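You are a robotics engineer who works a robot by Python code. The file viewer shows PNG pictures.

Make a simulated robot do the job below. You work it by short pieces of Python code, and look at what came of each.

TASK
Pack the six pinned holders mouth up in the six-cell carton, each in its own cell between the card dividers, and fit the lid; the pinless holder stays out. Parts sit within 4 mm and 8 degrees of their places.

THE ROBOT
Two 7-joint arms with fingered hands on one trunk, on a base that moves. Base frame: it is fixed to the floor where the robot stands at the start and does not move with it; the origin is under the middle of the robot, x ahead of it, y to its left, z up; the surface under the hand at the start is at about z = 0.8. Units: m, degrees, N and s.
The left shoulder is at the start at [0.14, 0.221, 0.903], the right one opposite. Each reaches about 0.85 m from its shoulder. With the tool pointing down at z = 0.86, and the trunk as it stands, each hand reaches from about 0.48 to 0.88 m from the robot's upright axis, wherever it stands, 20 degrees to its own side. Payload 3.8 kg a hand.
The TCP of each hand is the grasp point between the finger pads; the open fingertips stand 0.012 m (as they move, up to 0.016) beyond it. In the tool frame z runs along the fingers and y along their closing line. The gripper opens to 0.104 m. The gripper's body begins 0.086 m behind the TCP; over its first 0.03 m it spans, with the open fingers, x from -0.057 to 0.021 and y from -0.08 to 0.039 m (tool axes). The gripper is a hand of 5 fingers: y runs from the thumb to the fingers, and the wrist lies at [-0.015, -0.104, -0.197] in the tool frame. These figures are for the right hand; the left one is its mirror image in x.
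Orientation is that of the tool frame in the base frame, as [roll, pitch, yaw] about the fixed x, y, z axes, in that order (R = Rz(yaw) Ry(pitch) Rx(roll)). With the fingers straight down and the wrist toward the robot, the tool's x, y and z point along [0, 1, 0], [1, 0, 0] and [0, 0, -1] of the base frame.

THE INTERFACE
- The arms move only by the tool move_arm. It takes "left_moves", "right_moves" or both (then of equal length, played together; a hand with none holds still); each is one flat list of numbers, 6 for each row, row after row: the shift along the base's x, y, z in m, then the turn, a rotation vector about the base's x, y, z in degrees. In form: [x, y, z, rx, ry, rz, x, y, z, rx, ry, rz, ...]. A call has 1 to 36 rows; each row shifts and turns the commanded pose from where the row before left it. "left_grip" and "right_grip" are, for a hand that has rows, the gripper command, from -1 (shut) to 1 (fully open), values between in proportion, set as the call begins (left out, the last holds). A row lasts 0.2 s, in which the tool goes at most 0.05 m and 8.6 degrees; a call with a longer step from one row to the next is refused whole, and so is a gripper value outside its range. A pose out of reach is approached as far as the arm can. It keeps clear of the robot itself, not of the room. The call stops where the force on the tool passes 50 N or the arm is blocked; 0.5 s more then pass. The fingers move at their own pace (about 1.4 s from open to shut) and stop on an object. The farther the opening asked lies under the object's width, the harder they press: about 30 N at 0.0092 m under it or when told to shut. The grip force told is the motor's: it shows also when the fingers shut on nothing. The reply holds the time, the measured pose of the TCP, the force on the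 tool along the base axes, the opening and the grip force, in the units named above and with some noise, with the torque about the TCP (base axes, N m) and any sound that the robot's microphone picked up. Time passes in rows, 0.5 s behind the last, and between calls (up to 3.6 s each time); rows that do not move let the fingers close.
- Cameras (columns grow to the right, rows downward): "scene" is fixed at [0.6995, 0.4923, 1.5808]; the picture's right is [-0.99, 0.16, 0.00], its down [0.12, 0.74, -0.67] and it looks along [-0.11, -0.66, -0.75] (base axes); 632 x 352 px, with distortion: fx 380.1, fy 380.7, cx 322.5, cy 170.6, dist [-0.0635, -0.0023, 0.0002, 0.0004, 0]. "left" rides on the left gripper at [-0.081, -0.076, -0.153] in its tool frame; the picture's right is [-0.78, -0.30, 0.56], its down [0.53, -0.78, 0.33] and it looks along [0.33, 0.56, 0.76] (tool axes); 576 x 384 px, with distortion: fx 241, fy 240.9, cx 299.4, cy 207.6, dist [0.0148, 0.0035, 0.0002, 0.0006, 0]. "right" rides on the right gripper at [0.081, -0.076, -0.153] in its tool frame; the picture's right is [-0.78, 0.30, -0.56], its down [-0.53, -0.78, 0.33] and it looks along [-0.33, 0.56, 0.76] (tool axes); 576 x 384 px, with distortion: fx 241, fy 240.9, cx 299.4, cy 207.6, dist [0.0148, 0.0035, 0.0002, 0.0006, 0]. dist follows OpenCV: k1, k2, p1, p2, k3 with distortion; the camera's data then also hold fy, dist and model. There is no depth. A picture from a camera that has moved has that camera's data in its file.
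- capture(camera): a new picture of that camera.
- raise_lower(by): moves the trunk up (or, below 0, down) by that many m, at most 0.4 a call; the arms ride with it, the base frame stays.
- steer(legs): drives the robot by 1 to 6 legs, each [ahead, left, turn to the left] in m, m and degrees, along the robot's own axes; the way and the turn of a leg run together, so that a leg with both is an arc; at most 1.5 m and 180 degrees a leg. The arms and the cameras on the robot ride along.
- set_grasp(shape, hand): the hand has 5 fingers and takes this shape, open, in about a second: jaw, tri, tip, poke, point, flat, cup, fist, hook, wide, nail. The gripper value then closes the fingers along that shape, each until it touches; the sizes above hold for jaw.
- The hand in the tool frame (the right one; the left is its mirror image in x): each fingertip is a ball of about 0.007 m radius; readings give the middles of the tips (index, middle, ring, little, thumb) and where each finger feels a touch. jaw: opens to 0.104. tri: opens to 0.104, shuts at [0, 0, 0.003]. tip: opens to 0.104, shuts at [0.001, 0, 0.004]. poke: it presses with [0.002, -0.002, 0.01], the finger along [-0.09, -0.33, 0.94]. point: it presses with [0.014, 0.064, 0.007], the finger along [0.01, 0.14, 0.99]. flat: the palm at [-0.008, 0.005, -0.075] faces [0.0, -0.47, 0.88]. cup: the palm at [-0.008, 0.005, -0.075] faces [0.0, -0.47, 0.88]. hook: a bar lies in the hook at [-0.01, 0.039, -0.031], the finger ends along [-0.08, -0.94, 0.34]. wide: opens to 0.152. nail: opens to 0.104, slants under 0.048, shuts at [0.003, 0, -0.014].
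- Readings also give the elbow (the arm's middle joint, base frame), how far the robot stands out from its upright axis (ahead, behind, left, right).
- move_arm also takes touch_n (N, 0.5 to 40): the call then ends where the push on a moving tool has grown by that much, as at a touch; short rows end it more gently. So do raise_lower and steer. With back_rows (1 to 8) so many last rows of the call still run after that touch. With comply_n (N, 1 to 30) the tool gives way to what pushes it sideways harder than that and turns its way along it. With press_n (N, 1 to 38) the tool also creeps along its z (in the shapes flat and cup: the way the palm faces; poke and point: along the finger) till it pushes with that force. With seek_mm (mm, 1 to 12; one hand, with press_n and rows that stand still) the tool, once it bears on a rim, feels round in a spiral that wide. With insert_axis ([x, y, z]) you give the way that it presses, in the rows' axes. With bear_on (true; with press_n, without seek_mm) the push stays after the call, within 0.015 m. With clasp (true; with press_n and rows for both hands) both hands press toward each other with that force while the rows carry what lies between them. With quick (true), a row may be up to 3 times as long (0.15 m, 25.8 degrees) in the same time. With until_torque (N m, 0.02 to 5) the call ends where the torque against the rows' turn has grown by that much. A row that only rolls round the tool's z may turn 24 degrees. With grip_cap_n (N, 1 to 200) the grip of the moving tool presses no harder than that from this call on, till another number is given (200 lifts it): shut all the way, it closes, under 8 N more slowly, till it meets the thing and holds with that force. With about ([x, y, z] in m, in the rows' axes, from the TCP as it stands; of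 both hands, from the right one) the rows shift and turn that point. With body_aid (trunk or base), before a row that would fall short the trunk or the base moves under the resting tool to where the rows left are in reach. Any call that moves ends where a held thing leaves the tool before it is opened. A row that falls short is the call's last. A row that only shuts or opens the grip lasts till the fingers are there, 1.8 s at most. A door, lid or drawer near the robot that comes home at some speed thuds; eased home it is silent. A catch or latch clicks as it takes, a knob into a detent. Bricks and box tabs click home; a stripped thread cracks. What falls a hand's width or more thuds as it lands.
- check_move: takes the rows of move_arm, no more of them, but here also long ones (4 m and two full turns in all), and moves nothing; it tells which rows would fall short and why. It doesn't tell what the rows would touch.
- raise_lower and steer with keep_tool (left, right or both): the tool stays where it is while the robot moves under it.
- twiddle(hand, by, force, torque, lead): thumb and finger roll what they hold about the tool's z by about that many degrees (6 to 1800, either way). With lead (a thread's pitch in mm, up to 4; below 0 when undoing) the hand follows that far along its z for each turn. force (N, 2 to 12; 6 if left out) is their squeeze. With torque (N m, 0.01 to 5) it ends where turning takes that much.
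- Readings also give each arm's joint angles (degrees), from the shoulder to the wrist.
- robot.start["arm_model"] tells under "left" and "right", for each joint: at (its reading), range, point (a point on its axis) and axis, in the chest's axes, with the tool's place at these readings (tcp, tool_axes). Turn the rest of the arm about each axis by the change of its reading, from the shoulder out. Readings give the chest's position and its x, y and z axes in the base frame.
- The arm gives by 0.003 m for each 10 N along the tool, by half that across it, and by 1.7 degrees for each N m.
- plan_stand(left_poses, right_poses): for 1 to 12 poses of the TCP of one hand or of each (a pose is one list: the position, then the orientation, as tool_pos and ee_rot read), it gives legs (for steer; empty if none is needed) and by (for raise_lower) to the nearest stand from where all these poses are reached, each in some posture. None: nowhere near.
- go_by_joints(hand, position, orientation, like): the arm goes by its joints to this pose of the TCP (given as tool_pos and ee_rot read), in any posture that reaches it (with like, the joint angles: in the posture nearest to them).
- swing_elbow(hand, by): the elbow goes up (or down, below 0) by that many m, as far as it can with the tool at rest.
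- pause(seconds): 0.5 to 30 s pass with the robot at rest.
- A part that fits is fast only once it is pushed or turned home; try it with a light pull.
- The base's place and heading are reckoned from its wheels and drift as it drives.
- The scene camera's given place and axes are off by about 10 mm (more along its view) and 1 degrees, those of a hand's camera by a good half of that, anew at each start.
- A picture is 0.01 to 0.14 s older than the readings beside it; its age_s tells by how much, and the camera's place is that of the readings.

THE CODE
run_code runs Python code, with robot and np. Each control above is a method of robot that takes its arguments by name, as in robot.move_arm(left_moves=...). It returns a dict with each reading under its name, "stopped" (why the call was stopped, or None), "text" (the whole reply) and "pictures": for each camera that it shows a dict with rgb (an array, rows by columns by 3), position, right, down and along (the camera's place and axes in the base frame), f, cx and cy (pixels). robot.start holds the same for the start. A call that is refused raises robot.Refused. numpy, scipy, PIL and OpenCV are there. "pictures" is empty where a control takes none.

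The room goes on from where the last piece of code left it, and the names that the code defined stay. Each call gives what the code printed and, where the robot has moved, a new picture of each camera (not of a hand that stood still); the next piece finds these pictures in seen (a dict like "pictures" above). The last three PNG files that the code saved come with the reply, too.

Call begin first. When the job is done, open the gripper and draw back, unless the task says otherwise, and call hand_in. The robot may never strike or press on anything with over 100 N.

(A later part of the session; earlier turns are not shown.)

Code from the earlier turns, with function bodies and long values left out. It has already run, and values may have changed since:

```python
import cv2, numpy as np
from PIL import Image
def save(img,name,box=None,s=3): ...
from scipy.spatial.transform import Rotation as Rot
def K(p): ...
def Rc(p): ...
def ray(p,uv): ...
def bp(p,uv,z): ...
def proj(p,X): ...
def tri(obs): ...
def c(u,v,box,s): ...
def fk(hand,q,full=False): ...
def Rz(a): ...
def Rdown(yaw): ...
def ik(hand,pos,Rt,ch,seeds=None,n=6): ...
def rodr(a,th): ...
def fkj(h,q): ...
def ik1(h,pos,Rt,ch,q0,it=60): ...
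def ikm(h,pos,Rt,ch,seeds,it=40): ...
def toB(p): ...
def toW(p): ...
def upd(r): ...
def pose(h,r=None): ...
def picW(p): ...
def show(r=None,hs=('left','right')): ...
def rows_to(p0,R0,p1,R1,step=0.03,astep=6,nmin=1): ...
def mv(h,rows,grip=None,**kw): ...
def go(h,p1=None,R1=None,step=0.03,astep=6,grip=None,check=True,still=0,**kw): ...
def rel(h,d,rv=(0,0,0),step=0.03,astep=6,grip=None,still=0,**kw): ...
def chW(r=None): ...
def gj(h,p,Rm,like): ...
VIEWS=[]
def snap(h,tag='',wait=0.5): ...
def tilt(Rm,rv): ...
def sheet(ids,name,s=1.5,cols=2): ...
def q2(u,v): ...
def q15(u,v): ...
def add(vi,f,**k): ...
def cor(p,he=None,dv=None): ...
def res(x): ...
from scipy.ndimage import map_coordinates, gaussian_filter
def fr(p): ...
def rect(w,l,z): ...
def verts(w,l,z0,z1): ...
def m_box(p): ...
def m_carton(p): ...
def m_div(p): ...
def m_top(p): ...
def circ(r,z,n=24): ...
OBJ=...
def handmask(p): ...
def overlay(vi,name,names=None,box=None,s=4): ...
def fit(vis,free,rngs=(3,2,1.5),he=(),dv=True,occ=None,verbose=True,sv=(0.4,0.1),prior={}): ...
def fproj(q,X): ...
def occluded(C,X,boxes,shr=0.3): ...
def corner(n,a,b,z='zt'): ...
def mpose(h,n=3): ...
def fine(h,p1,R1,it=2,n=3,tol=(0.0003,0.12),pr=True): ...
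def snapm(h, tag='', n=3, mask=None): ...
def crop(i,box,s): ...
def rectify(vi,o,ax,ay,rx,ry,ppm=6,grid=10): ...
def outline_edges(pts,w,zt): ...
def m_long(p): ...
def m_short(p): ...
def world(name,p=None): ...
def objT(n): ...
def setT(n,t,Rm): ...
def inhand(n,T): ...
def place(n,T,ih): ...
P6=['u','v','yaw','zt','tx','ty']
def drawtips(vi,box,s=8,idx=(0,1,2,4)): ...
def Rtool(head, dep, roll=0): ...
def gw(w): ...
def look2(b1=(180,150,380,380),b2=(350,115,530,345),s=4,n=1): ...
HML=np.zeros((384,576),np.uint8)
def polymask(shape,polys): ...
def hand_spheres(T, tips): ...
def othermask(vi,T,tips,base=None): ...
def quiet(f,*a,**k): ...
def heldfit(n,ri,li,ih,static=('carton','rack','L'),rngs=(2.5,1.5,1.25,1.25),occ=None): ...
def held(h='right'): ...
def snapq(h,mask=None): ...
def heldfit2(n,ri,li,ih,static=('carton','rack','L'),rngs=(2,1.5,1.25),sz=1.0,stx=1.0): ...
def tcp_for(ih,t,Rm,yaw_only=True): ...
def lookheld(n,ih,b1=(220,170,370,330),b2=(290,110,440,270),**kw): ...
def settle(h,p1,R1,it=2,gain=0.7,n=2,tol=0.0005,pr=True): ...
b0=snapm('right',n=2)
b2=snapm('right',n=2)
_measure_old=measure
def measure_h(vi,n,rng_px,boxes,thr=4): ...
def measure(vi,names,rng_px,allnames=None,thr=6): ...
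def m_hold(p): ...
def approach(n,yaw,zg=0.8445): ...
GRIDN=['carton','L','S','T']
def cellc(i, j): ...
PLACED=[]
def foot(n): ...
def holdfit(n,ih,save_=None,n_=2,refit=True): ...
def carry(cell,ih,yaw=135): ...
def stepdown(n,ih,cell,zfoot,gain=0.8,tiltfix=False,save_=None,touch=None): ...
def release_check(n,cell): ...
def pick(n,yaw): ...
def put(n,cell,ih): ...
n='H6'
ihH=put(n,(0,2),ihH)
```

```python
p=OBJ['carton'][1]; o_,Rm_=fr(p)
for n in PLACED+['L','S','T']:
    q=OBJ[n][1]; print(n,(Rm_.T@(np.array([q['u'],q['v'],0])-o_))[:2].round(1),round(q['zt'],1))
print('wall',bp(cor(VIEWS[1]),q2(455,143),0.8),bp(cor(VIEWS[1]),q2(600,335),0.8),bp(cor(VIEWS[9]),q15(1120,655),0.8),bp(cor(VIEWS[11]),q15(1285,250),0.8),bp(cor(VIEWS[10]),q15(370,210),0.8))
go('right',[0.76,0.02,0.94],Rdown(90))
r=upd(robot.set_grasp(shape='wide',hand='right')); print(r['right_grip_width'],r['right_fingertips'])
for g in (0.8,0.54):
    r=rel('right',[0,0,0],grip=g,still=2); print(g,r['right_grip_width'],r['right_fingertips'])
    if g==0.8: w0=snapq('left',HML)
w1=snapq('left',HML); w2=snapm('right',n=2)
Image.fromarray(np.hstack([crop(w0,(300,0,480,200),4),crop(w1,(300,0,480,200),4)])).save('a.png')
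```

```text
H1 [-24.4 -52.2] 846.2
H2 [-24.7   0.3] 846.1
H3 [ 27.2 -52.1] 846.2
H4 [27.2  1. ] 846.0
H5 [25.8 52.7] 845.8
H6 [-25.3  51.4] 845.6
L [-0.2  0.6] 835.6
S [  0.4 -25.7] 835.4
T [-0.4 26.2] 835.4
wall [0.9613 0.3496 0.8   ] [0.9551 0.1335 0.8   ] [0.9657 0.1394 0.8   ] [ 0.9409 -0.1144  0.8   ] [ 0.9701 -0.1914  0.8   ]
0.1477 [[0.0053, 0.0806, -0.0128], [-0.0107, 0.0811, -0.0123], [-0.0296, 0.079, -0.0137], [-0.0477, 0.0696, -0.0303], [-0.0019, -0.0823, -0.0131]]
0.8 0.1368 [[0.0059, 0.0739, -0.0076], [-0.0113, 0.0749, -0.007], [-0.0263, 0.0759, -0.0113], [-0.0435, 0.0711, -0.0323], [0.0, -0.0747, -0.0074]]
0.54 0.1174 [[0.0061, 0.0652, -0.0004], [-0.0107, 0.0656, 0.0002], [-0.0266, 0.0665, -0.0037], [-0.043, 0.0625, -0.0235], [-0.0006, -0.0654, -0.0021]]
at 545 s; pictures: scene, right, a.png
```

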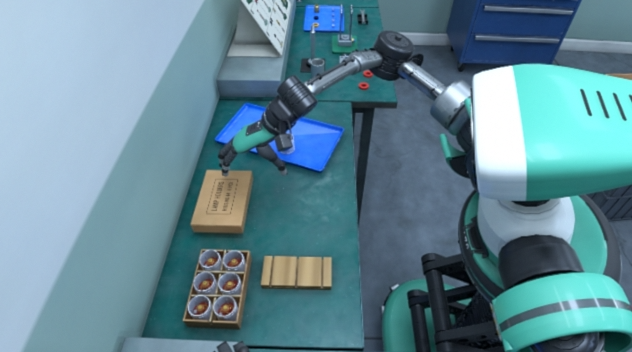

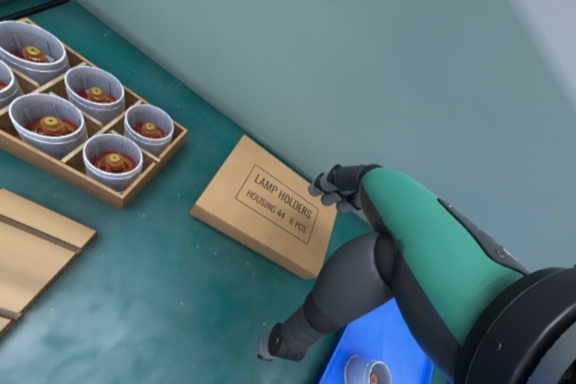

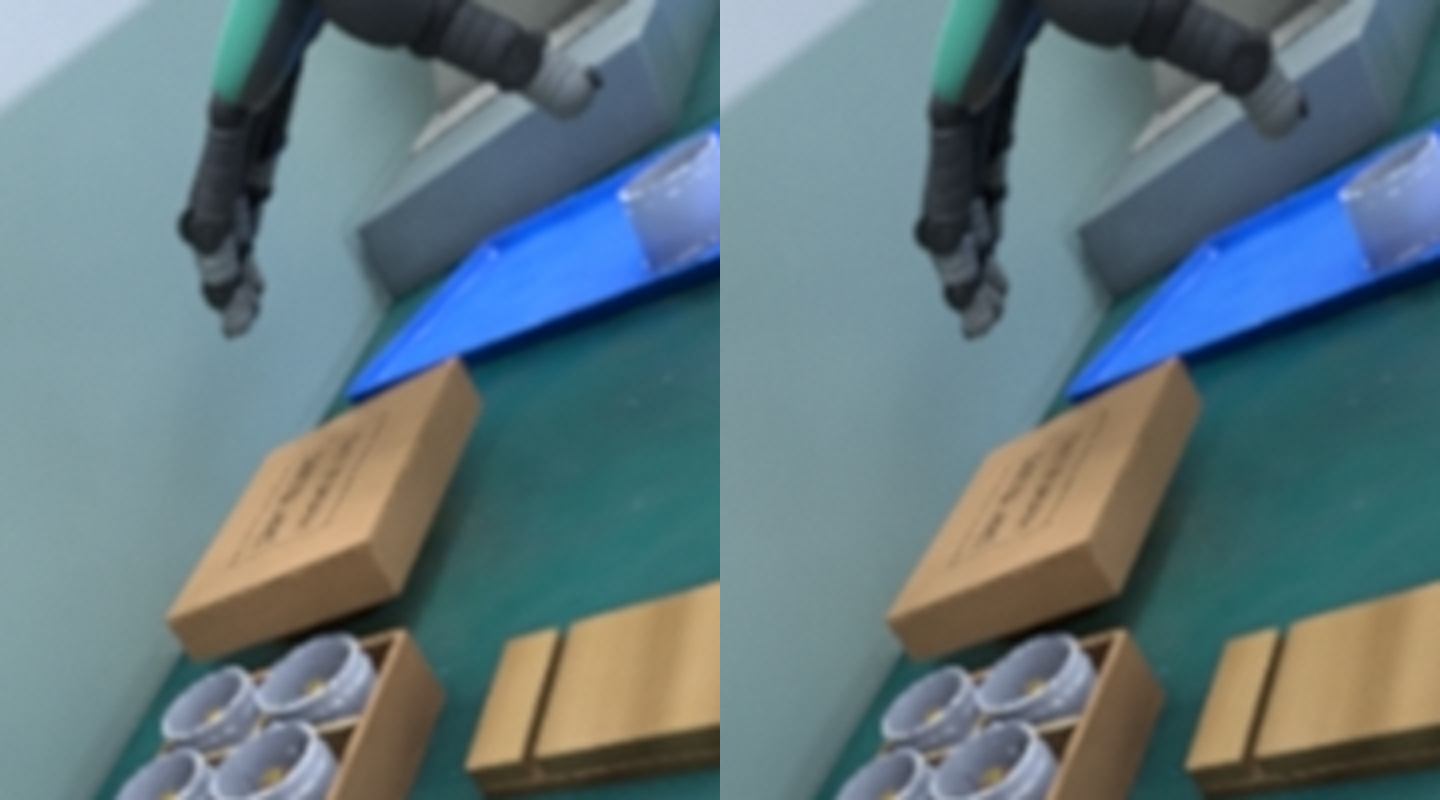

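```python
HMW=polymask((384,576),[[(300,182),(335,158),(380,158),(445,192),(530,262),(576,262),(576,384),(450,384),(395,305),(335,335),(300,368),(252,366),(252,335),(300,295),(325,250),(345,228),(335,215),(305,203)]])
VIEWS[w2]['mask']=HMW
OCC=GRIDN+['lid','rack']+PLACED
fit([w2],{'lid':['u','v','yaw'],'carton':[],'rack':[]},rngs=(2,1.25),occ=OCC)
Rl=Rdown(89.8)
go('right',[0.8496,0.025,0.90],Rl,grip=0.8,still=1); settle('right',[0.8496,0.025,0.875],Rl,it=1)
r=rel('right',[0,0,-0.0355],step=0.005,touch_n=2.5); show(hs=['right']); assert not r['stopped']
G0=settle('right',[0.8496,0.025,0.8395],Rl,it=1,tol=0.001)
g0=snapq('right',HMW); l0=snapq('left',HML)
r=rel('right',[0,0,0],grip=0.60,grip_cap_n=12,still=1); show(hs=['right'])
r=rel('right',[0,0,0],grip=0.45,still=4); show(hs=['right']); print(r['right_fingertips'],r['right_mean force'])
g1=snapq('right',HMW); l1=snapq('left',HML)
Image.fromarray(np.hstack([crop(l0,(320,40,450,190),6),crop(l1,(320,40,450,190),6)])).save('a.png')
```

```text
range 2 n 399 rms 0.165 []
range 1.25 n 413 rms 0.158 []
lid {'u': 849.44, 'v': 19.77, 'yaw': -0.22, 'w': 116.7, 'l': 169.42, 'zt': 852.54, 'zb': 821.72}
settle right [849.11  25.26 876.2 ] err mm [ 0.49 -0.26 -1.2 ] deg [-0.2 -0.1  0.3] F [-0.47  0.32 -0.3  -0.   -0.01  0.  ]
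right W [0.8495 0.0245 0.8391] rpy [-179.9   -0.2   89.5] F [-0.3 -0.6  0.2] T [-0.02 -0.    0.  ] w 0.1375 gf 0.1 q [112, 40, -95, 86, 66, -63, 53]
settle right [850.49  24.7  840.8 ] err mm [-0.89  0.3  -1.3 ] deg [ 0.2 -0.1 -0.2] F [-0.26  0.05 -0.1  -0.03  0.01 -0.02]
right W [0.8504 0.0248 0.8411] rpy [-179.9    0.2   90. ] F [ 0.  -0.2  0.6] T [ 0.02 -0.06 -0.01] w 0.1219 gf 4.2 q [112, 40, -96, 85, 66, -63, 52]
  >> right_touch: [[0.006, 0.0588, -0.0122], -, [-0.0274, 0.0592, -0.0074], -, [0.0007, -0.0579, -0.0105]]
right W [0.85   0.0259 0.8406] rpy [-179.9    0.2   90. ] F [1.  0.2 0.8] T [ 0.03  0.04 -0.06] w 0.1177 gf 11.8 q [112, 40, -95, 85, 66, -63, 52]
  >> right_touch: [[0.0073, 0.0601, -0.0129], [-0.0104, 0.0602, -0.0001], [-0.0281, 0.0587, -0.0059], -, [0.0007, -0.0569, -0.0099]]
[[0.006, 0.0662, -0.0018], [-0.0117, 0.0654, 0.0007], [-0.0286, 0.065, -0.0017], [-0.0432, 0.0587, -0.02], [0.0005, -0.0621, -0.0008]] [-0.36, -0.22, 1.8]
at 559 s; pictures: scene, right, a.png
```

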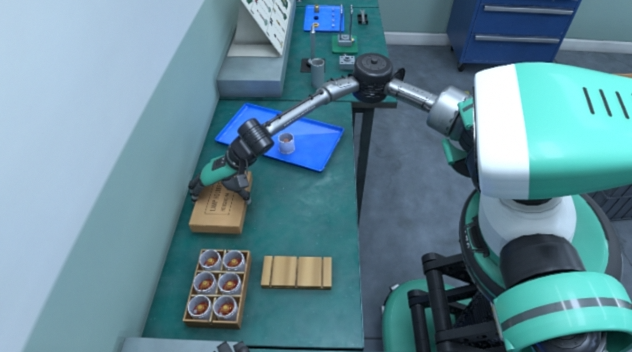

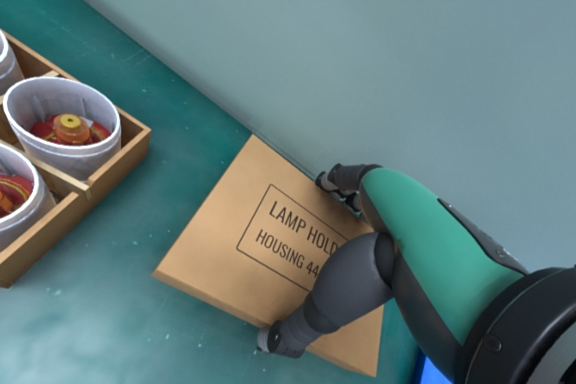

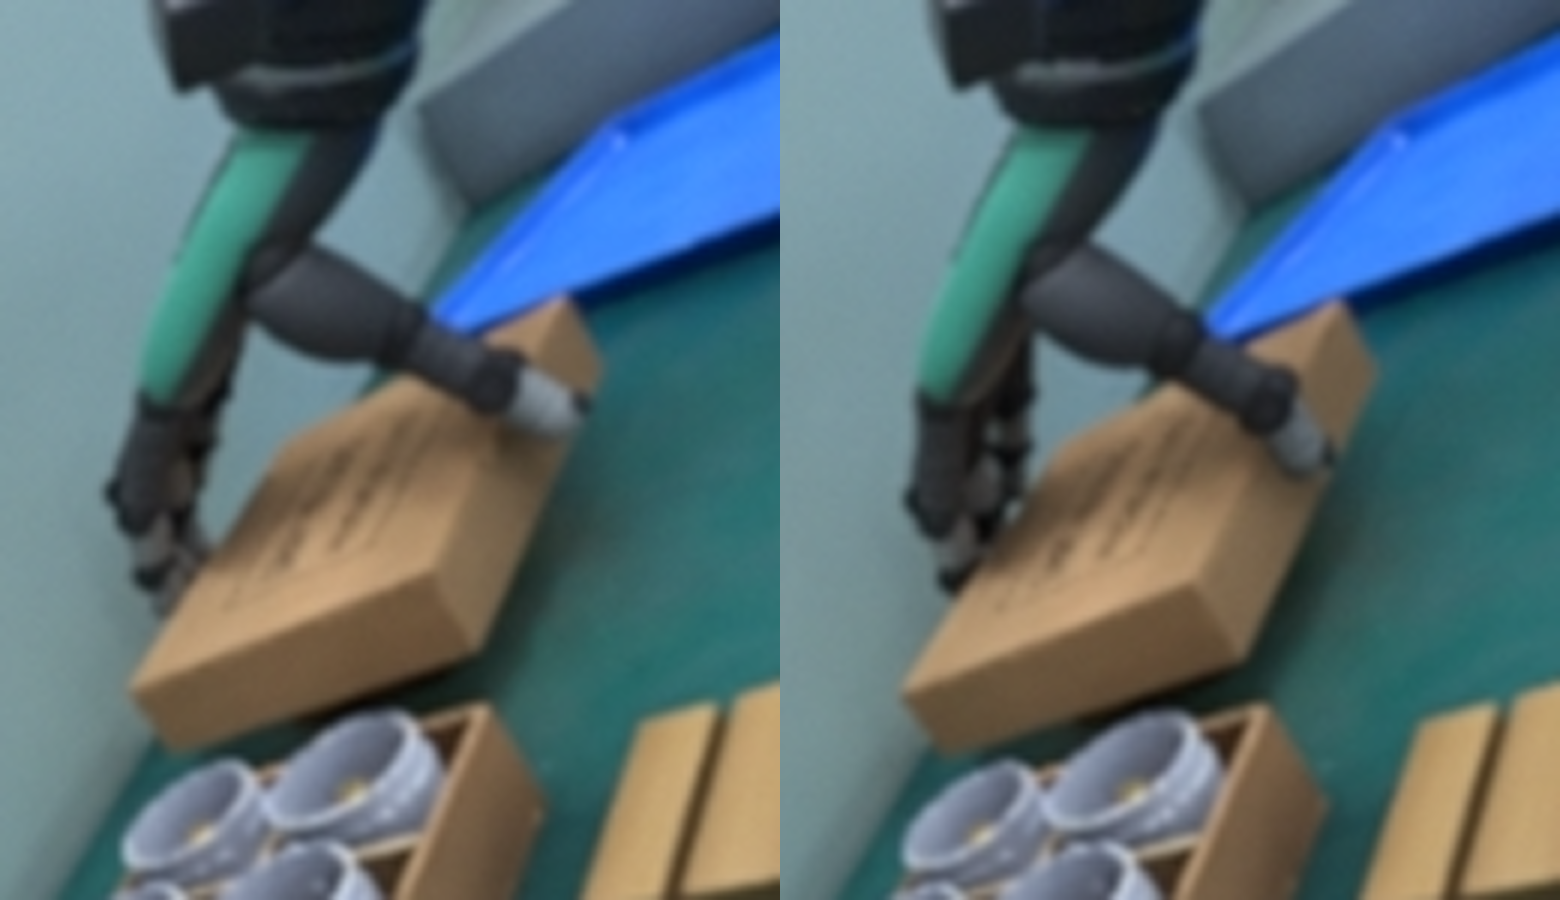

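```python
OBJ['lid'][1].update(tx=0.,ty=0.); LID0=dict(OBJ['lid'][1])
# the printed frame on the lid gives more edges; measure it from the earlier views
def m_lid(p):
    E,Bx=m_box(p); return E,Bx
def lidfit(ih,use_left=True,static=('carton','rack'),save_=None,n_=2,b1=(130,90,410,384),b2=None,rngs=(3,2,1.25,1.25)):
    a=snapm('right',mask=HMW,n=n_); T=VIEWS[a]['tool']; place('lid',T,ih); vs=[a]
    l=snapq('left',HML)
    quiet(fit,[a],{s_:[] for s_ in static},rngs=(2,1.25),occ=OCC,sv=(0.6,0.12))
    quiet(fit,[a],{'lid':P6},rngs=rngs,dv=False,occ=OCC)
    ih2=inhand('lid',T); p=OBJ['lid'][1]
    print('  TCP',(T[0]*1000).round(1),'lid',{k:round(float(p[k]),2) for k in P6},'in hand',(ih2[0]*1000).round(1),Rot.from_matrix(Rdown(90)@ih2[1]).as_rotvec(degrees=True).round(2),'dv',VIEWS[a].get('dv',np.zeros(6)).round(1),'F',mpose.F.round(2))
    if save_:
        q=cor(VIEWS[l]); uv=fproj(q,(objT('lid')[0]-[0,0,0.03])[None])[0].astype(int)
        A=overlay(a,None,names=OCC,box=b1,s=3); B_=overlay(l,None,names=OCC,box=(uv[0]-75,max(0,uv[1]-85),uv[0]+75,max(0,uv[1]-85)+176),s=5)
        H=min(len(A),len(B_)); Image.fromarray(np.hstack([A[:H],B_[:H]])).save(save_)
    return ih2,a,l
ihD=inhand('lid',G0)
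ihD,a,l=lidfit(ihD)
r=rel('right',[0,0,0.008],step=0.002); show(hs=['right'])
ihD,a,l=lidfit(ihD)
for k in range(2):
    upd(robot.pause(seconds=5)); ihD,a,l=lidfit(ihD,save_='a.png')
show(hs=['right'])
```

```text
TCP [850.1  26.  840.6] lid {'u': 848.83, 'v': 20.21, 'yaw': -0.51, 'zt': 851.15, 'tx': -1.33, 'ty': 0.16} in hand [ -5.8  -1.3 -10.5] [-1.13  0.01 -0.41] dv [ 0.3  0.2  0.2 -0.   0.  -0. ] F [ 0.    0.25  2.25  0.03  0.03 -0.06]
right W [0.8497 0.0249 0.847 ] rpy [-179.9    0.3   90. ] F [0.6 0.  0.2] T [ 0.03  0.02 -0.04] w 0.1163 gf 12.4 q [112, 40, -95, 85, 66, -64, 52]
  >> right_touch: [[0.0072, 0.0593, -0.0106], [-0.0112, 0.0591, 0.0005], [-0.0271, 0.0591, -0.006], -, [0.0006, -0.0584, -0.0097]]
  TCP [848.9  24.1 848.5] lid {'u': 847.48, 'v': 20.31, 'yaw': -0.32, 'zt': 862.28, 'tx': -1.12, 'ty': -1.02} in hand [ -3.8  -1.5 -13.8] [-0.92 -1.11 -0.32] dv [-0.5 -0.7 -0.1  0.1 -0.   0. ] F [-0.33 -0.16 -0.15 -0.02 -0.01  0.  ]
  TCP [848.9  24.  848.4] lid {'u': 847.45, 'v': 20.05, 'yaw': -0.24, 'zt': 861.7, 'tx': -1.16, 'ty': -2.52} in hand [ -4.   -1.5 -13.3] [-0.97 -2.62 -0.25] dv [-0.5 -0.7 -0.1  0.1 -0.   0. ] F [ 0.12 -0.08  0.25  0.    0.01 -0.  ]
  TCP [848.9  24.  848.4] lid {'u': 847.41, 'v': 20.02, 'yaw': -0.46, 'zt': 861.1, 'tx': -1.07, 'ty': -3.35} in hand [ -4.   -1.6 -12.7] [-0.88 -3.45 -0.47] dv [-0.5 -0.7 -0.1  0.1 -0.   0. ] F [-0.21  0.32  0.4   0.   -0.02  0.02]
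right W [0.849  0.0239 0.8484] rpy [-179.9    0.2   90. ] F [-1.1 -0.   0.3] T [ 0.   -0.02  0.  ] w 0.1186 gf 12.1 q [112, 40, -95, 85, 66, -64, 52]
  >> right_touch: [[0.0072, 0.059, -0.0109], [-0.011, 0.0594, 0.001], [-0.0274, 0.0589, -0.0062], -, [0.0004, -0.058, -0.0095]]
at 574 s; pictures: scene, right, a.png
```

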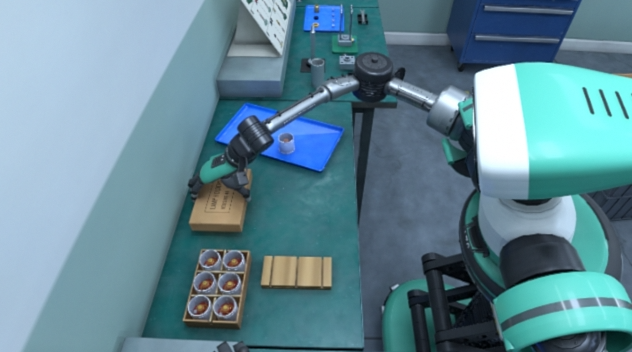

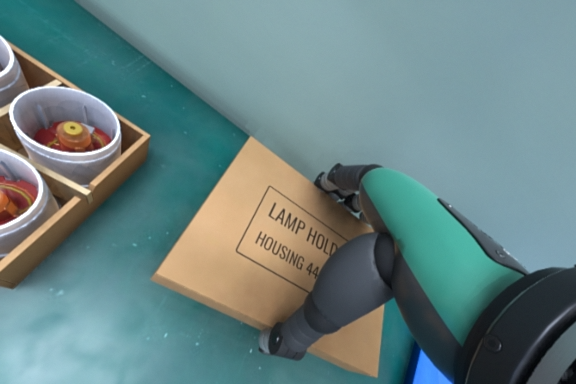

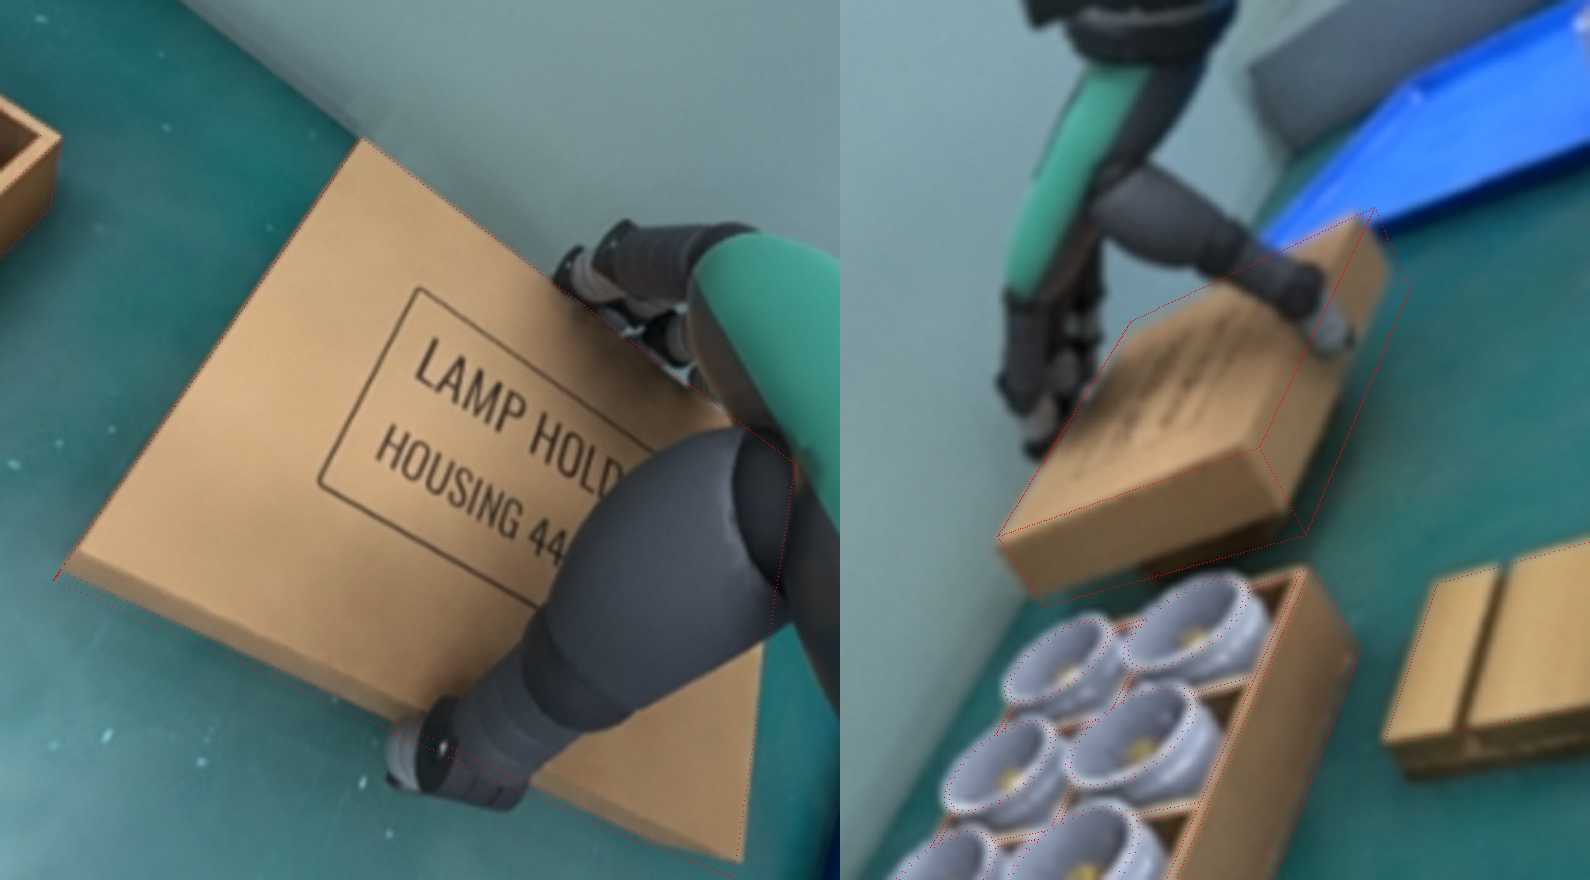

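```python
LVS=[i for i,v in enumerate(VIEWS) if i>l1 and v['hand']=='right']; print(LVS,l1)
g=lambda i:VIEWS[i]['rgb'].astype(float).mean(2)
for i in LVS[1:]:
    A=g(LVS[1])[180:270,232:310];B_=g(i)[180:270,232:310]; print(i,cv2.phaseCorrelate(A,B_,cv2.createHanningWindow(A.shape[::-1],cv2.CV_64F)))
def m_lid(p):
    E,Bx=m_box(p); x0,x1,y0,y1=p['fx0'],p['fx1'],p['fy0'],p['fy1']; z=p['zt']
    return E+[((x0,y0,z),(x1,y0,z)),((x1,y0,z),(x1,y1,z)),((x1,y1,z),(x0,y1,z)),((x0,y1,z),(x0,y0,z))],Bx
def m_lid2(p): return m_lid(dict(p,zb=p['zt']-p['h']))
q9=cor(VIEWS[9]); o_,Rm_=fr(LID0)
for uv in [(374,323),(509,259),(736,469),(648,555)]: print(Rm_.T@(bp(q9,c(*uv,(0,0),3),LID0['zt']/1000)*1000-o_))
def measure_lid(vi,rng_px,allnames):
    out=[]
    for m in _measure_old(vi,['lid'],rng_px,allnames):
        k=m[2]<12
        if k.any(): out.append((m[0],m[1],*[x[k] for x in m[2:]]))
    p=VIEWS[vi];q=cor(p);img=p['rgb'].astype(float).mean(2);H,W_=img.shape;hm=handmask(p);E=world('lid')[0]
    ei=np.repeat([12,13,14,15],[14,28,14,28]);ts=np.concatenate([(np.arange(m)+1)/(m+1) for m in (14,28,14,28)])
    X=E[ei,0]+(E[ei,1]-E[ei,0])*ts[:,None];D=E[ei,1]-E[ei,0];D/=np.linalg.norm(D,axis=1)[:,None]
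    if ((X-q['position'])@q['along']).min()<0.05 or np.linalg.norm(X.mean(0)-q['position'])>0.36: return out
    uv=fproj(q,X);T=fproj(q,X+D*1e-4)-uv;T/=np.linalg.norm(T,axis=1)[:,None];N=np.c_[-T[:,1],T[:,0]]
    ok=(uv[:,0]>6)&(uv[:,0]<W_-7)&(uv[:,1]>6)&(uv[:,1]<H-7);ok[ok]=hm[uv[ok,1].astype(int),uv[ok,0].astype(int)]==0
    if not ok.any(): return out
    ei,ts,uv,T,N=ei[ok],ts[ok],uv[ok],T[ok],N[ok];sg=np.arange(-rng_px-2,rng_px+2.01,0.25);prof=0
    for dt in(-1.5,-.5,.5,1.5):
        G=uv[:,None]+N[:,None]*sg[None,:,None]+T[:,None]*dt; prof=prof+map_coordinates(img,[G[...,1],G[...,0]],order=3,mode='nearest')/4
    prof=gaussian_filter(prof,(0,1.5)); g_=(prof[:,:-12]+prof[:,12:])/2-prof[:,6:-6];s2=sg[6:-6];j=g_.argmax(1);ok=(j>0)&(j<len(s2)-1)&(g_.max(1)>10);j=np.clip(j,1,len(s2)-2);ii=np.arange(len(j))
    den=g_[ii,j-1]-2*g_[ii,j]+g_[ii,j+1];off=s2[j]+0.125*(g_[ii,j-1]-g_[ii,j+1])/np.where(np.abs(den)<1e-9,-1,den)
    if ok.any(): out.append((vi,'lid',ei[ok],ts[ok],(uv+N*off[:,None])[ok],N[ok],np.full(ok.sum(),1.5)))
    return out
def measure(vi,names,rng_px,allnames=None,thr=6):
    allnames=allnames or names; boxes=sum([world(n)[1] for n in allnames],[])
    hs=[n for n in names if n[0]=='H']; rest=[n for n in names if n[0]!='H' and n!='lid']
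    return (_measure_old(vi,rest,rng_px,allnames,thr) if rest else [])+sum([measure_h(vi,n,rng_px,boxes) for n in hs],[])+(measure_lid(vi,rng_px,allnames) if 'lid' in names else [])
```

```text
[156, 158, 160, 162] 155
158 ((0.0, 0.0), 1.0)
160 ((0.7856282844939031, -0.06872358063430539), 0.9256967124776186)
162 ((0.9808646724526469, -0.08954942679337563), 0.9379221463170423)
[-27.6426  53.3305 852.5361]
[ 28.258   53.4351 852.5361]
[ 29.2548 -52.8568 852.5361]
[-26.3396 -53.3918 852.5361]
at 574 s; pictures: none, as the robot has not moved
```

```python
OBJ['lid']=(m_lid2,dict(u=849.6,v=19.8,yaw=-0.15,w=116.7,l=169.4,zt=852.5,h=30.8,tx=0.,ty=0.,fx0=-27.3,fx1=28.3,fy0=-53.3,fy1=53.3))
VL=[0,1,2,6,7,8,9,10,11,b0,b2,w2,g0]
for v in (w2,g0): quiet(fit,[v],{'carton':[],'lid':[]},rngs=(2,1.25),occ=OCC,sv=(0.6,0.12))
fit(VL,{'lid':None},rngs=(2,1.25,1.25),dv=False,occ=['lid'])
LID0=dict(OBJ['lid'][1])
for i in LVS:
    l_=i+1; OBJ['lid'][1].update(LID0); ih_=inhand('lid',G0); place('lid',VIEWS[i]['tool'],ih_)
    othermask(l_,VIEWS[i]['tool'],VIEWS[i]['tips'],HML)
    quiet(fit,[l_],{'carton':[],'rack':[],'H1':[],'H2':[],'H6':[]},rngs=(2,1.25),occ=OCC,sv=(0.8,0.2))
    quiet(fit,[i,l_],{'lid':P6},rngs=(4,3,2,1.25,1.25),dv=False,occ=OCC)
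    print(i,{k:round(float(OBJ['lid'][1][k]),2) for k in P6})
Image.fromarray(np.hstack([overlay(i,None,names=OCC,box=(130,90,410,384),s=3)[:880],overlay(l_,None,names=OCC,box=(305,40,455,216),s=5)])).save('a.png')
```

```text
range 2 n 2404 rms 0.206 []
range 1.25 n 2376 rms 0.175 []
range 1.25 n 2376 rms 0.175 []
lid {'u': 849.63, 'v': 19.82, 'yaw': -0.18, 'w': 116.74, 'l': 169.42, 'zt': 852.59, 'h': 30.8, 'tx': -0.09, 'ty': 0.04, 'fx0': -28.09, 'fx1': 28.78, 'fy0': -53.59, 'fy1': 53.34}
156 {'u': 852.37, 'v': 20.05, 'yaw': -0.68, 'zt': 852.65, 'tx': -0.64, 'ty': -0.37}
158 {'u': 851.43, 'v': 20.19, 'yaw': -0.52, 'zt': 859.89, 'tx': -2.54, 'ty': -0.29}
160 {'u': 851.2, 'v': 19.95, 'yaw': -0.36, 'zt': 859.95, 'tx': -1.26, 'ty': -0.04}
162 {'u': 851.08, 'v': 19.89, 'yaw': -0.59, 'zt': 860.04, 'tx': -0.87, 'ty': 0.03}
at 574 s; pictures: a.png
```

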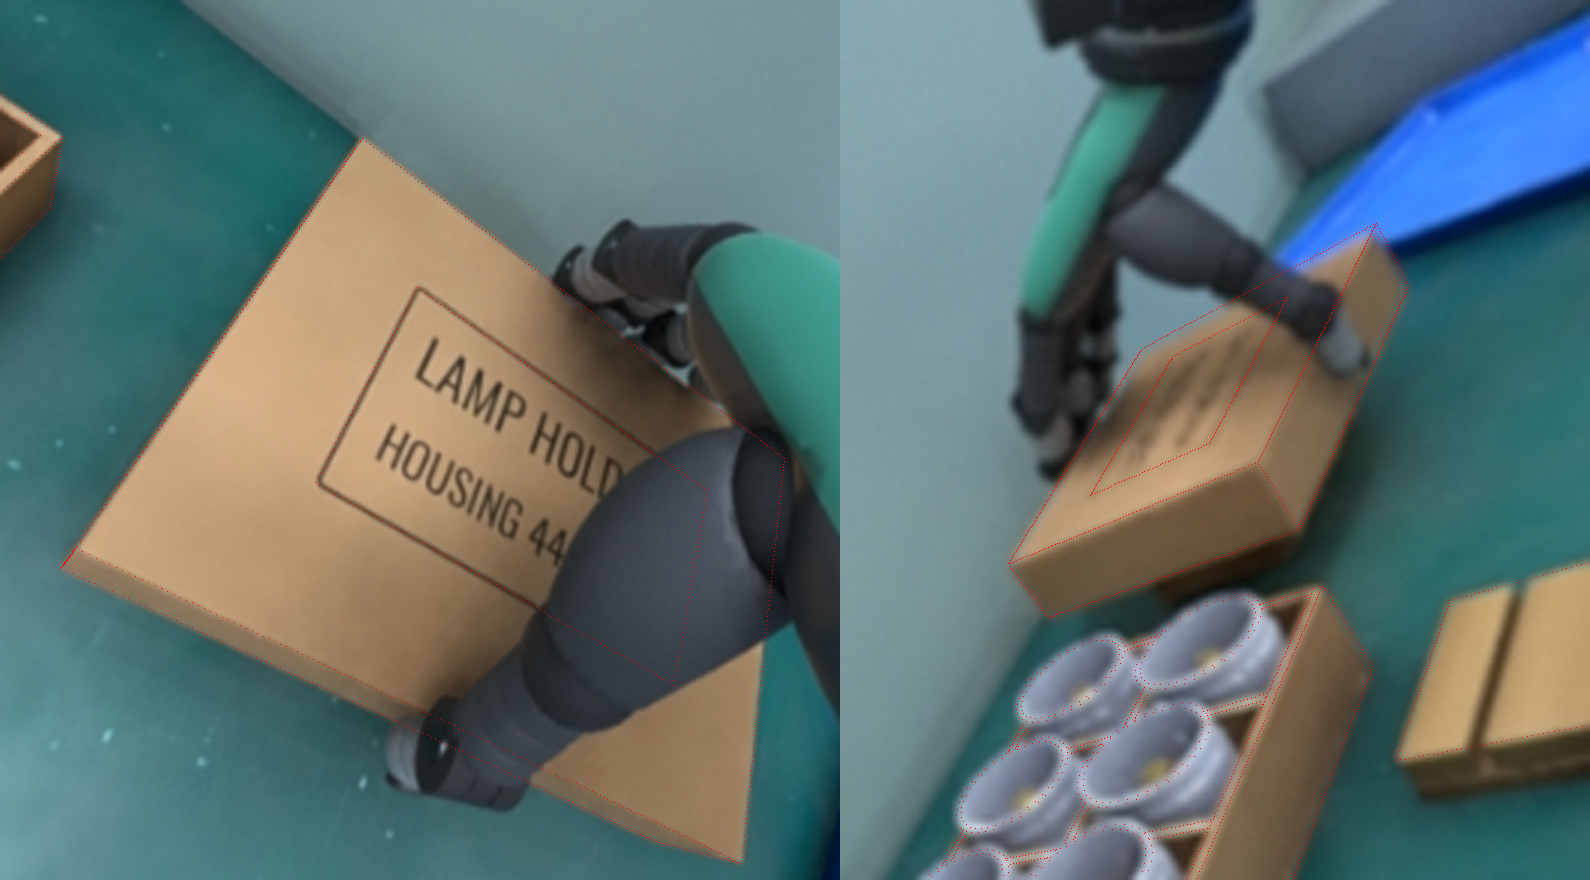

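```python
ihD=inhand('lid',VIEWS[i]['tool'])
def lidfit(ih,save_='a.png',n_=2,b1=(130,90,410,384),static=('carton','rack'),rngs=(3,2,1.25,1.25)):
    a=snapm('right',mask=HMW,n=n_); T=VIEWS[a]['tool']; place('lid',T,ih)
    l=snapq('left',HML); othermask(l,T,VIEWS[a]['tips'],HML)
    quiet(fit,[a],{s_:[] for s_ in static},rngs=(2,1.25),occ=OCC,sv=(0.6,0.12))
    quiet(fit,[l],{s_:[] for s_ in ('carton','rack')},rngs=(2,1.25),occ=OCC,sv=(0.8,0.2))
    quiet(fit,[a],{'lid':P6},rngs=rngs,dv=False,occ=OCC); p=OBJ['lid'][1]; print('  right only',{k:round(float(p[k]),2) for k in P6})
    quiet(fit,[a,l],{'lid':P6},rngs=rngs[1:],dv=False,occ=OCC)
    ih2=inhand('lid',T)
    print('  TCP',(T[0]*1000).round(1),'lid',{k:round(float(p[k]),2) for k in P6},'\n  in hand',(ih2[0]*1000).round(1),Rot.from_matrix(Rdown(90)@ih2[1]).as_rotvec(degrees=True).round(2),'dv',VIEWS[a].get('dv',np.zeros(6)).round(1),'F',mpose.F.round(2))
    if save_:
        q=cor(VIEWS[l]); uv=fproj(q,(objT('lid')[0]-[0,0,0.03])[None])[0].astype(int)
        A=overlay(a,None,names=OCC,box=b1,s=3); B_=overlay(l,None,names=OCC,box=(uv[0]-75,max(0,uv[1]-85),uv[0]+75,max(0,uv[1]-85)+176),s=5)
        H=min(len(A),len(B_)); Image.fromarray(np.hstack([A[:H],B_[:H]])).save(save_)
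    return ih2,a,l
r=rel('right',[0,0,0.034],step=0.005); show(hs=['right']); assert held()
ihD,a,l=lidfit(ihD)
p=OBJ['lid'][1]; assert p['zt']-31-85*abs(np.radians(p['tx']))-58*abs(np.radians(p['ty']))>854
r=rel('right',[(821.3-p['u'])/1000,(238.9-p['v'])/1000,0],step=0.008,still=1); show(hs=['right'])
ihD,a,l=lidfit(ihD)
```

```text
right W [0.8507 0.0246 0.8828] rpy [-179.9    0.2   90. ] F [0.2 0.1 0.3] T [-0.02 -0.    0.  ] w 0.1162 gf 12.3 q [114, 40, -93, 85, 68, -67, 49]
  >> right_touch: [[0.0072, 0.059, -0.011], [-0.0108, 0.0595, 0.001], [-0.0277, 0.0594, -0.0054], -, [0.0001, -0.0574, -0.0098]]
  right only {'u': 851.7, 'v': 19.99, 'yaw': -0.51, 'zt': 894.62, 'tx': -1.38, 'ty': 0.68}
  TCP [851.1  24.6 882.9] lid {'u': 851.84, 'v': 19.97, 'yaw': -0.55, 'zt': 894.15, 'tx': -1.67, 'ty': 0.42} 
  in hand [ -4.6   0.7 -11.2] [-1.47  0.33 -0.55] dv [-0.3  0.3 -0.4 -0.  -0.1 -0. ] F [-0.06 -0.77 -0.45 -0.01 -0.    0.04]
right W [0.821  0.2433 0.8825] rpy [-179.9    0.2   90. ] F [-0.4 -0.4 -0.4] T [-0.02  0.01  0.01] w 0.1161 gf 12.2 q [115, 9, -93, 72, 65, -75, 67]
  >> right_touch: [[0.0071, 0.0589, -0.0104], [-0.011, 0.0589, 0.0012], [-0.0275, 0.0577, -0.0058], -, [0.001, -0.0577, -0.0095]]
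  right only {'u': 821.99, 'v': 239.03, 'yaw': -0.72, 'zt': 893.83, 'tx': -1.09, 'ty': 0.41}
  TCP [821.  243.3 882.4] lid {'u': 822.18, 'v': 239.01, 'yaw': -0.82, 'zt': 893.29, 'tx': -1.48, 'ty': -0.19} 
  in hand [ -4.3   1.2 -10.8] [-1.28 -0.28 -0.82] dv [-0.3 -0.1 -0.   0.  -0.1  0. ] F [ 0.02 -0.1  -0.2  -0.02  0.    0.01]
at 584 s; pictures: scene, right, a.png
```

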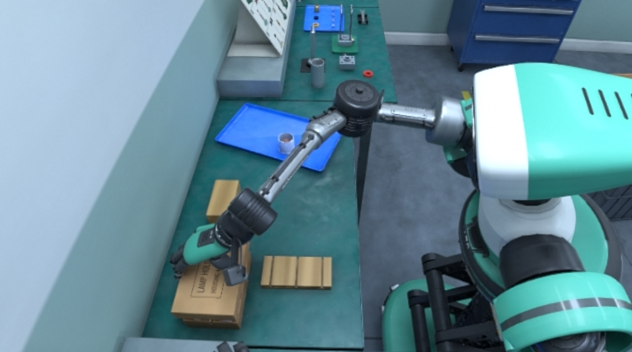

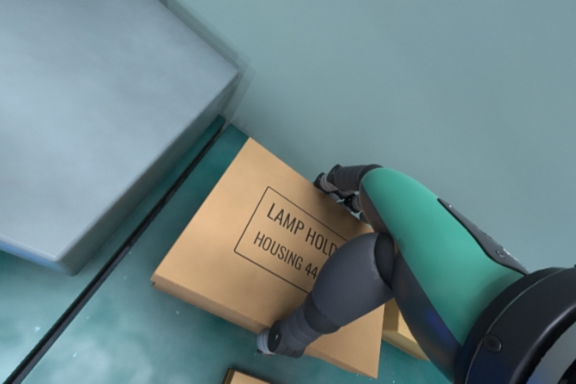

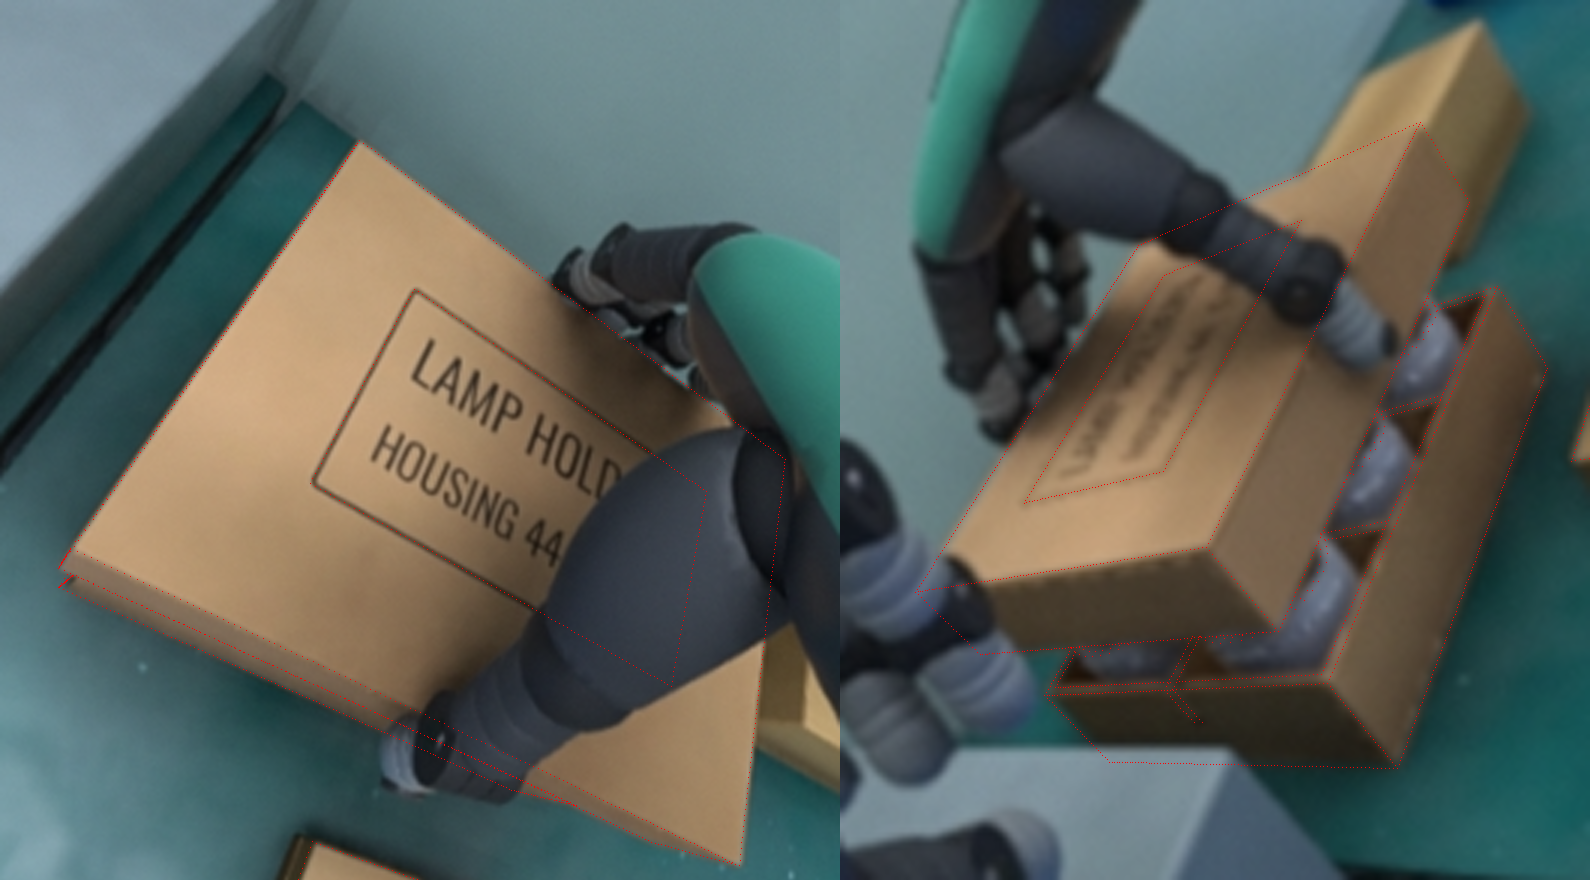

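```python
def mouth():
    t,Rm=objT('lid'); return (t-Rm[:,2]*0.0308)*1000
def lidstep(ih,zb,gain=0.8,rot=True,touch=None):
    pc=OBJ['carton'][1]; t,Rm=objT('lid'); m=mouth(); T=pose('right')
    rv=Rot.from_matrix(Rz(pc['yaw'])@Rm.T).as_rotvec(degrees=True)*(gain if rot else 0)
    dm=np.cross(np.radians(rv),m/1000-T[0])
    e=(np.array([pc['u'],pc['v']])-m[:2])*gain/1000-dm[:2]
    r=rel('right',[e[0],e[1],(zb-m[2])/1000],rv,step=0.002,**(dict(touch_n=touch) if touch else {}))
    if r['stopped']: print('STOPPED',r['stopped'])
    ih,a,l=lidfit(ih); print('  mouth',mouth().round(2),'err',(np.array([pc['u'],pc['v']])-mouth()[:2]).round(2),'yaw err',round(pc['yaw']-OBJ['lid'][1]['yaw'],2))
    return r,ih
r,ihD=lidstep(ihD,852)
r,ihD=lidstep(ihD,844,touch=2.5)
if not r['stopped']: r,ihD=lidstep(ihD,839,touch=2.5,gain=0.7)
```

```text
right only {'u': 821.66, 'v': 241.38, 'yaw': -0.7, 'zt': 882.82, 'tx': 0.18, 'ty': 0.73}
  TCP [820.  246.5 870.9] lid {'u': 821.63, 'v': 241.35, 'yaw': -0.68, 'zt': 882.78, 'tx': 0.25, 'ty': 0.62} 
  in hand [ -4.9   1.6 -12. ] [-0.94  0.31 -0.69] dv [ 0.3 -0.2  0.2  0.   0.  -0. ] F [-0.13 -0.13 -0.3  -0.   -0.01  0.  ]
  mouth [821.3  241.49 851.98] err [-0.03 -2.54] yaw err 0.18
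  right only {'u': 821.73, 'v': 238.68, 'yaw': -0.61, 'zt': 875.31, 'tx': 0.15, 'ty': 0.55}
  TCP [820.4 243.6 863.3] lid {'u': 821.89, 'v': 238.65, 'yaw': -0.69, 'zt': 874.79, 'tx': -0.14, 'ty': 0.01} 
  in hand [ -4.7   1.5 -11.6] [-1.34  0.2  -0.69] dv [ 0.  -0.1  0.1  0.   0.  -0. ] F [ 0.43  0.13 -0.15  0.02 -0.03 -0.02]
  mouth [821.89 238.58 843.99] err [-0.62  0.37] yaw err 0.19
  right only {'u': 820.9, 'v': 238.74, 'yaw': -0.03, 'zt': 870.49, 'tx': 0.2, 'ty': 0.13}
  TCP [819.7 243.7 858.4] lid {'u': 820.98, 'v': 238.75, 'yaw': -0.08, 'zt': 870.22, 'tx': -0.03, 'ty': -0.17} 
  in hand [ -4.7   1.4 -11.9] [-1.23  0.52 -0.68] dv [ 0.1 -0.2  0.1  0.   0.   0. ] F [ 0.13 -0.18 -0.6   0.    0.    0.  ]
  mouth [821.07 238.73 839.42] err [0.2  0.21] yaw err -0.41
at 591 s; pictures: scene, right, a.png
```

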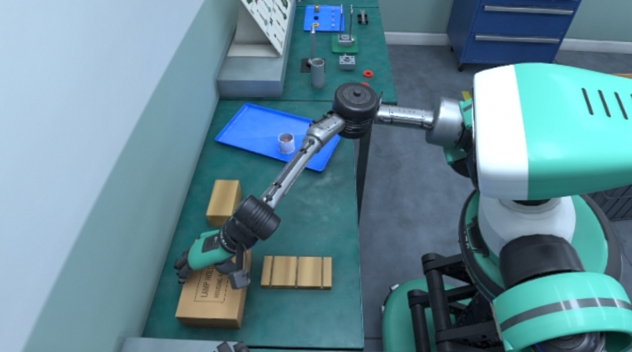

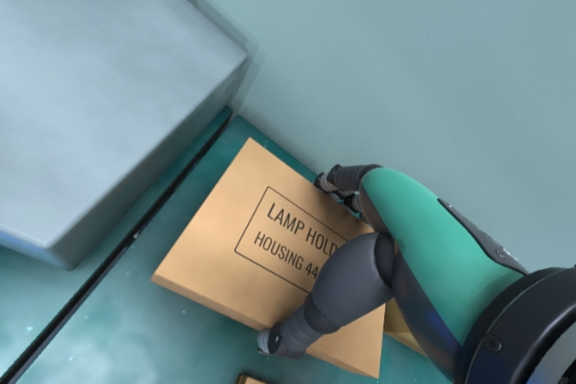

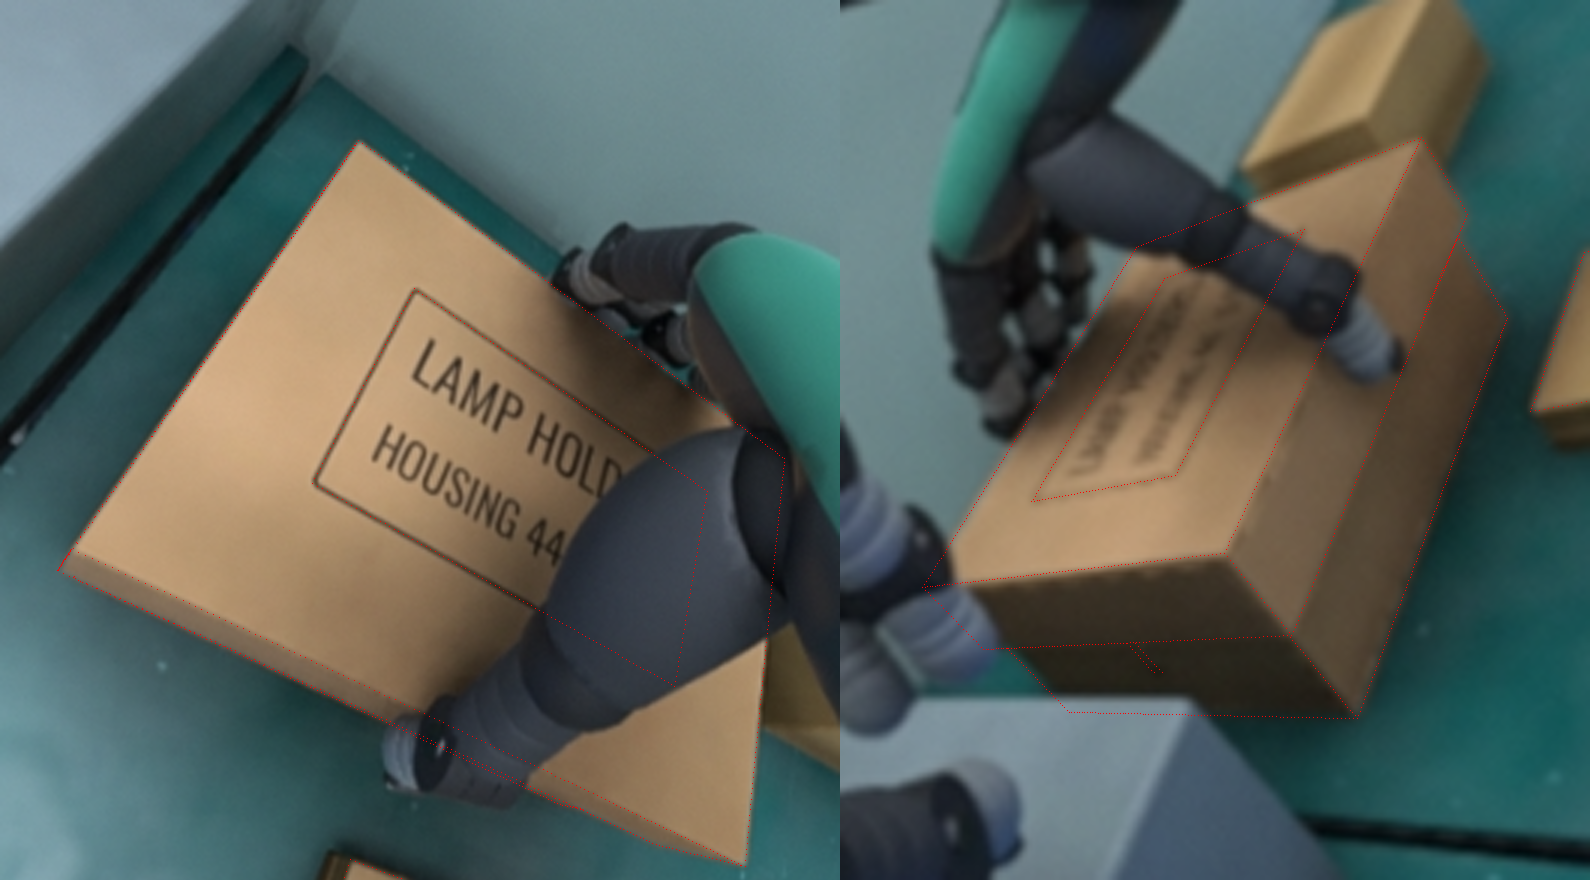

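```python
r,ihD=lidstep(ihD,829,touch=2.5,gain=0.5); show(hs=['right'])
```

```text
right only {'u': 821.2, 'v': 239.16, 'yaw': -0.06, 'zt': 859.82, 'tx': 0.07, 'ty': -0.03}
  TCP [819.9 244.1 847.8] lid {'u': 821.22, 'v': 239.17, 'yaw': -0.09, 'zt': 859.74, 'tx': -0.05, 'ty': -0.13} 
  in hand [ -4.7   1.4 -12. ] [-1.25  0.56 -0.68] dv [ 0.  -0.1  0.1  0.   0.  -0. ] F [-0.06  0.04 -0.4   0.02  0.01  0.  ]
  mouth [821.29 239.15 828.94] err [-0.02 -0.2 ] yaw err -0.41
right W [0.8198 0.2441 0.8479] rpy [179.3  -1.2  90.6] F [0.1 0.1 0.2] T [-0.    0.01  0.02] w 0.1173 gf 12.3 q [112, 10, -95, 74, 62, -71, 70]
  >> right_touch: [[0.0071, 0.0586, -0.0114], [-0.0111, 0.0588, 0.0008], [-0.0275, 0.0589, -0.0071], -, [0.0009, -0.0577, -0.0105]]
at 594 s; pictures: scene, right, a.png
```

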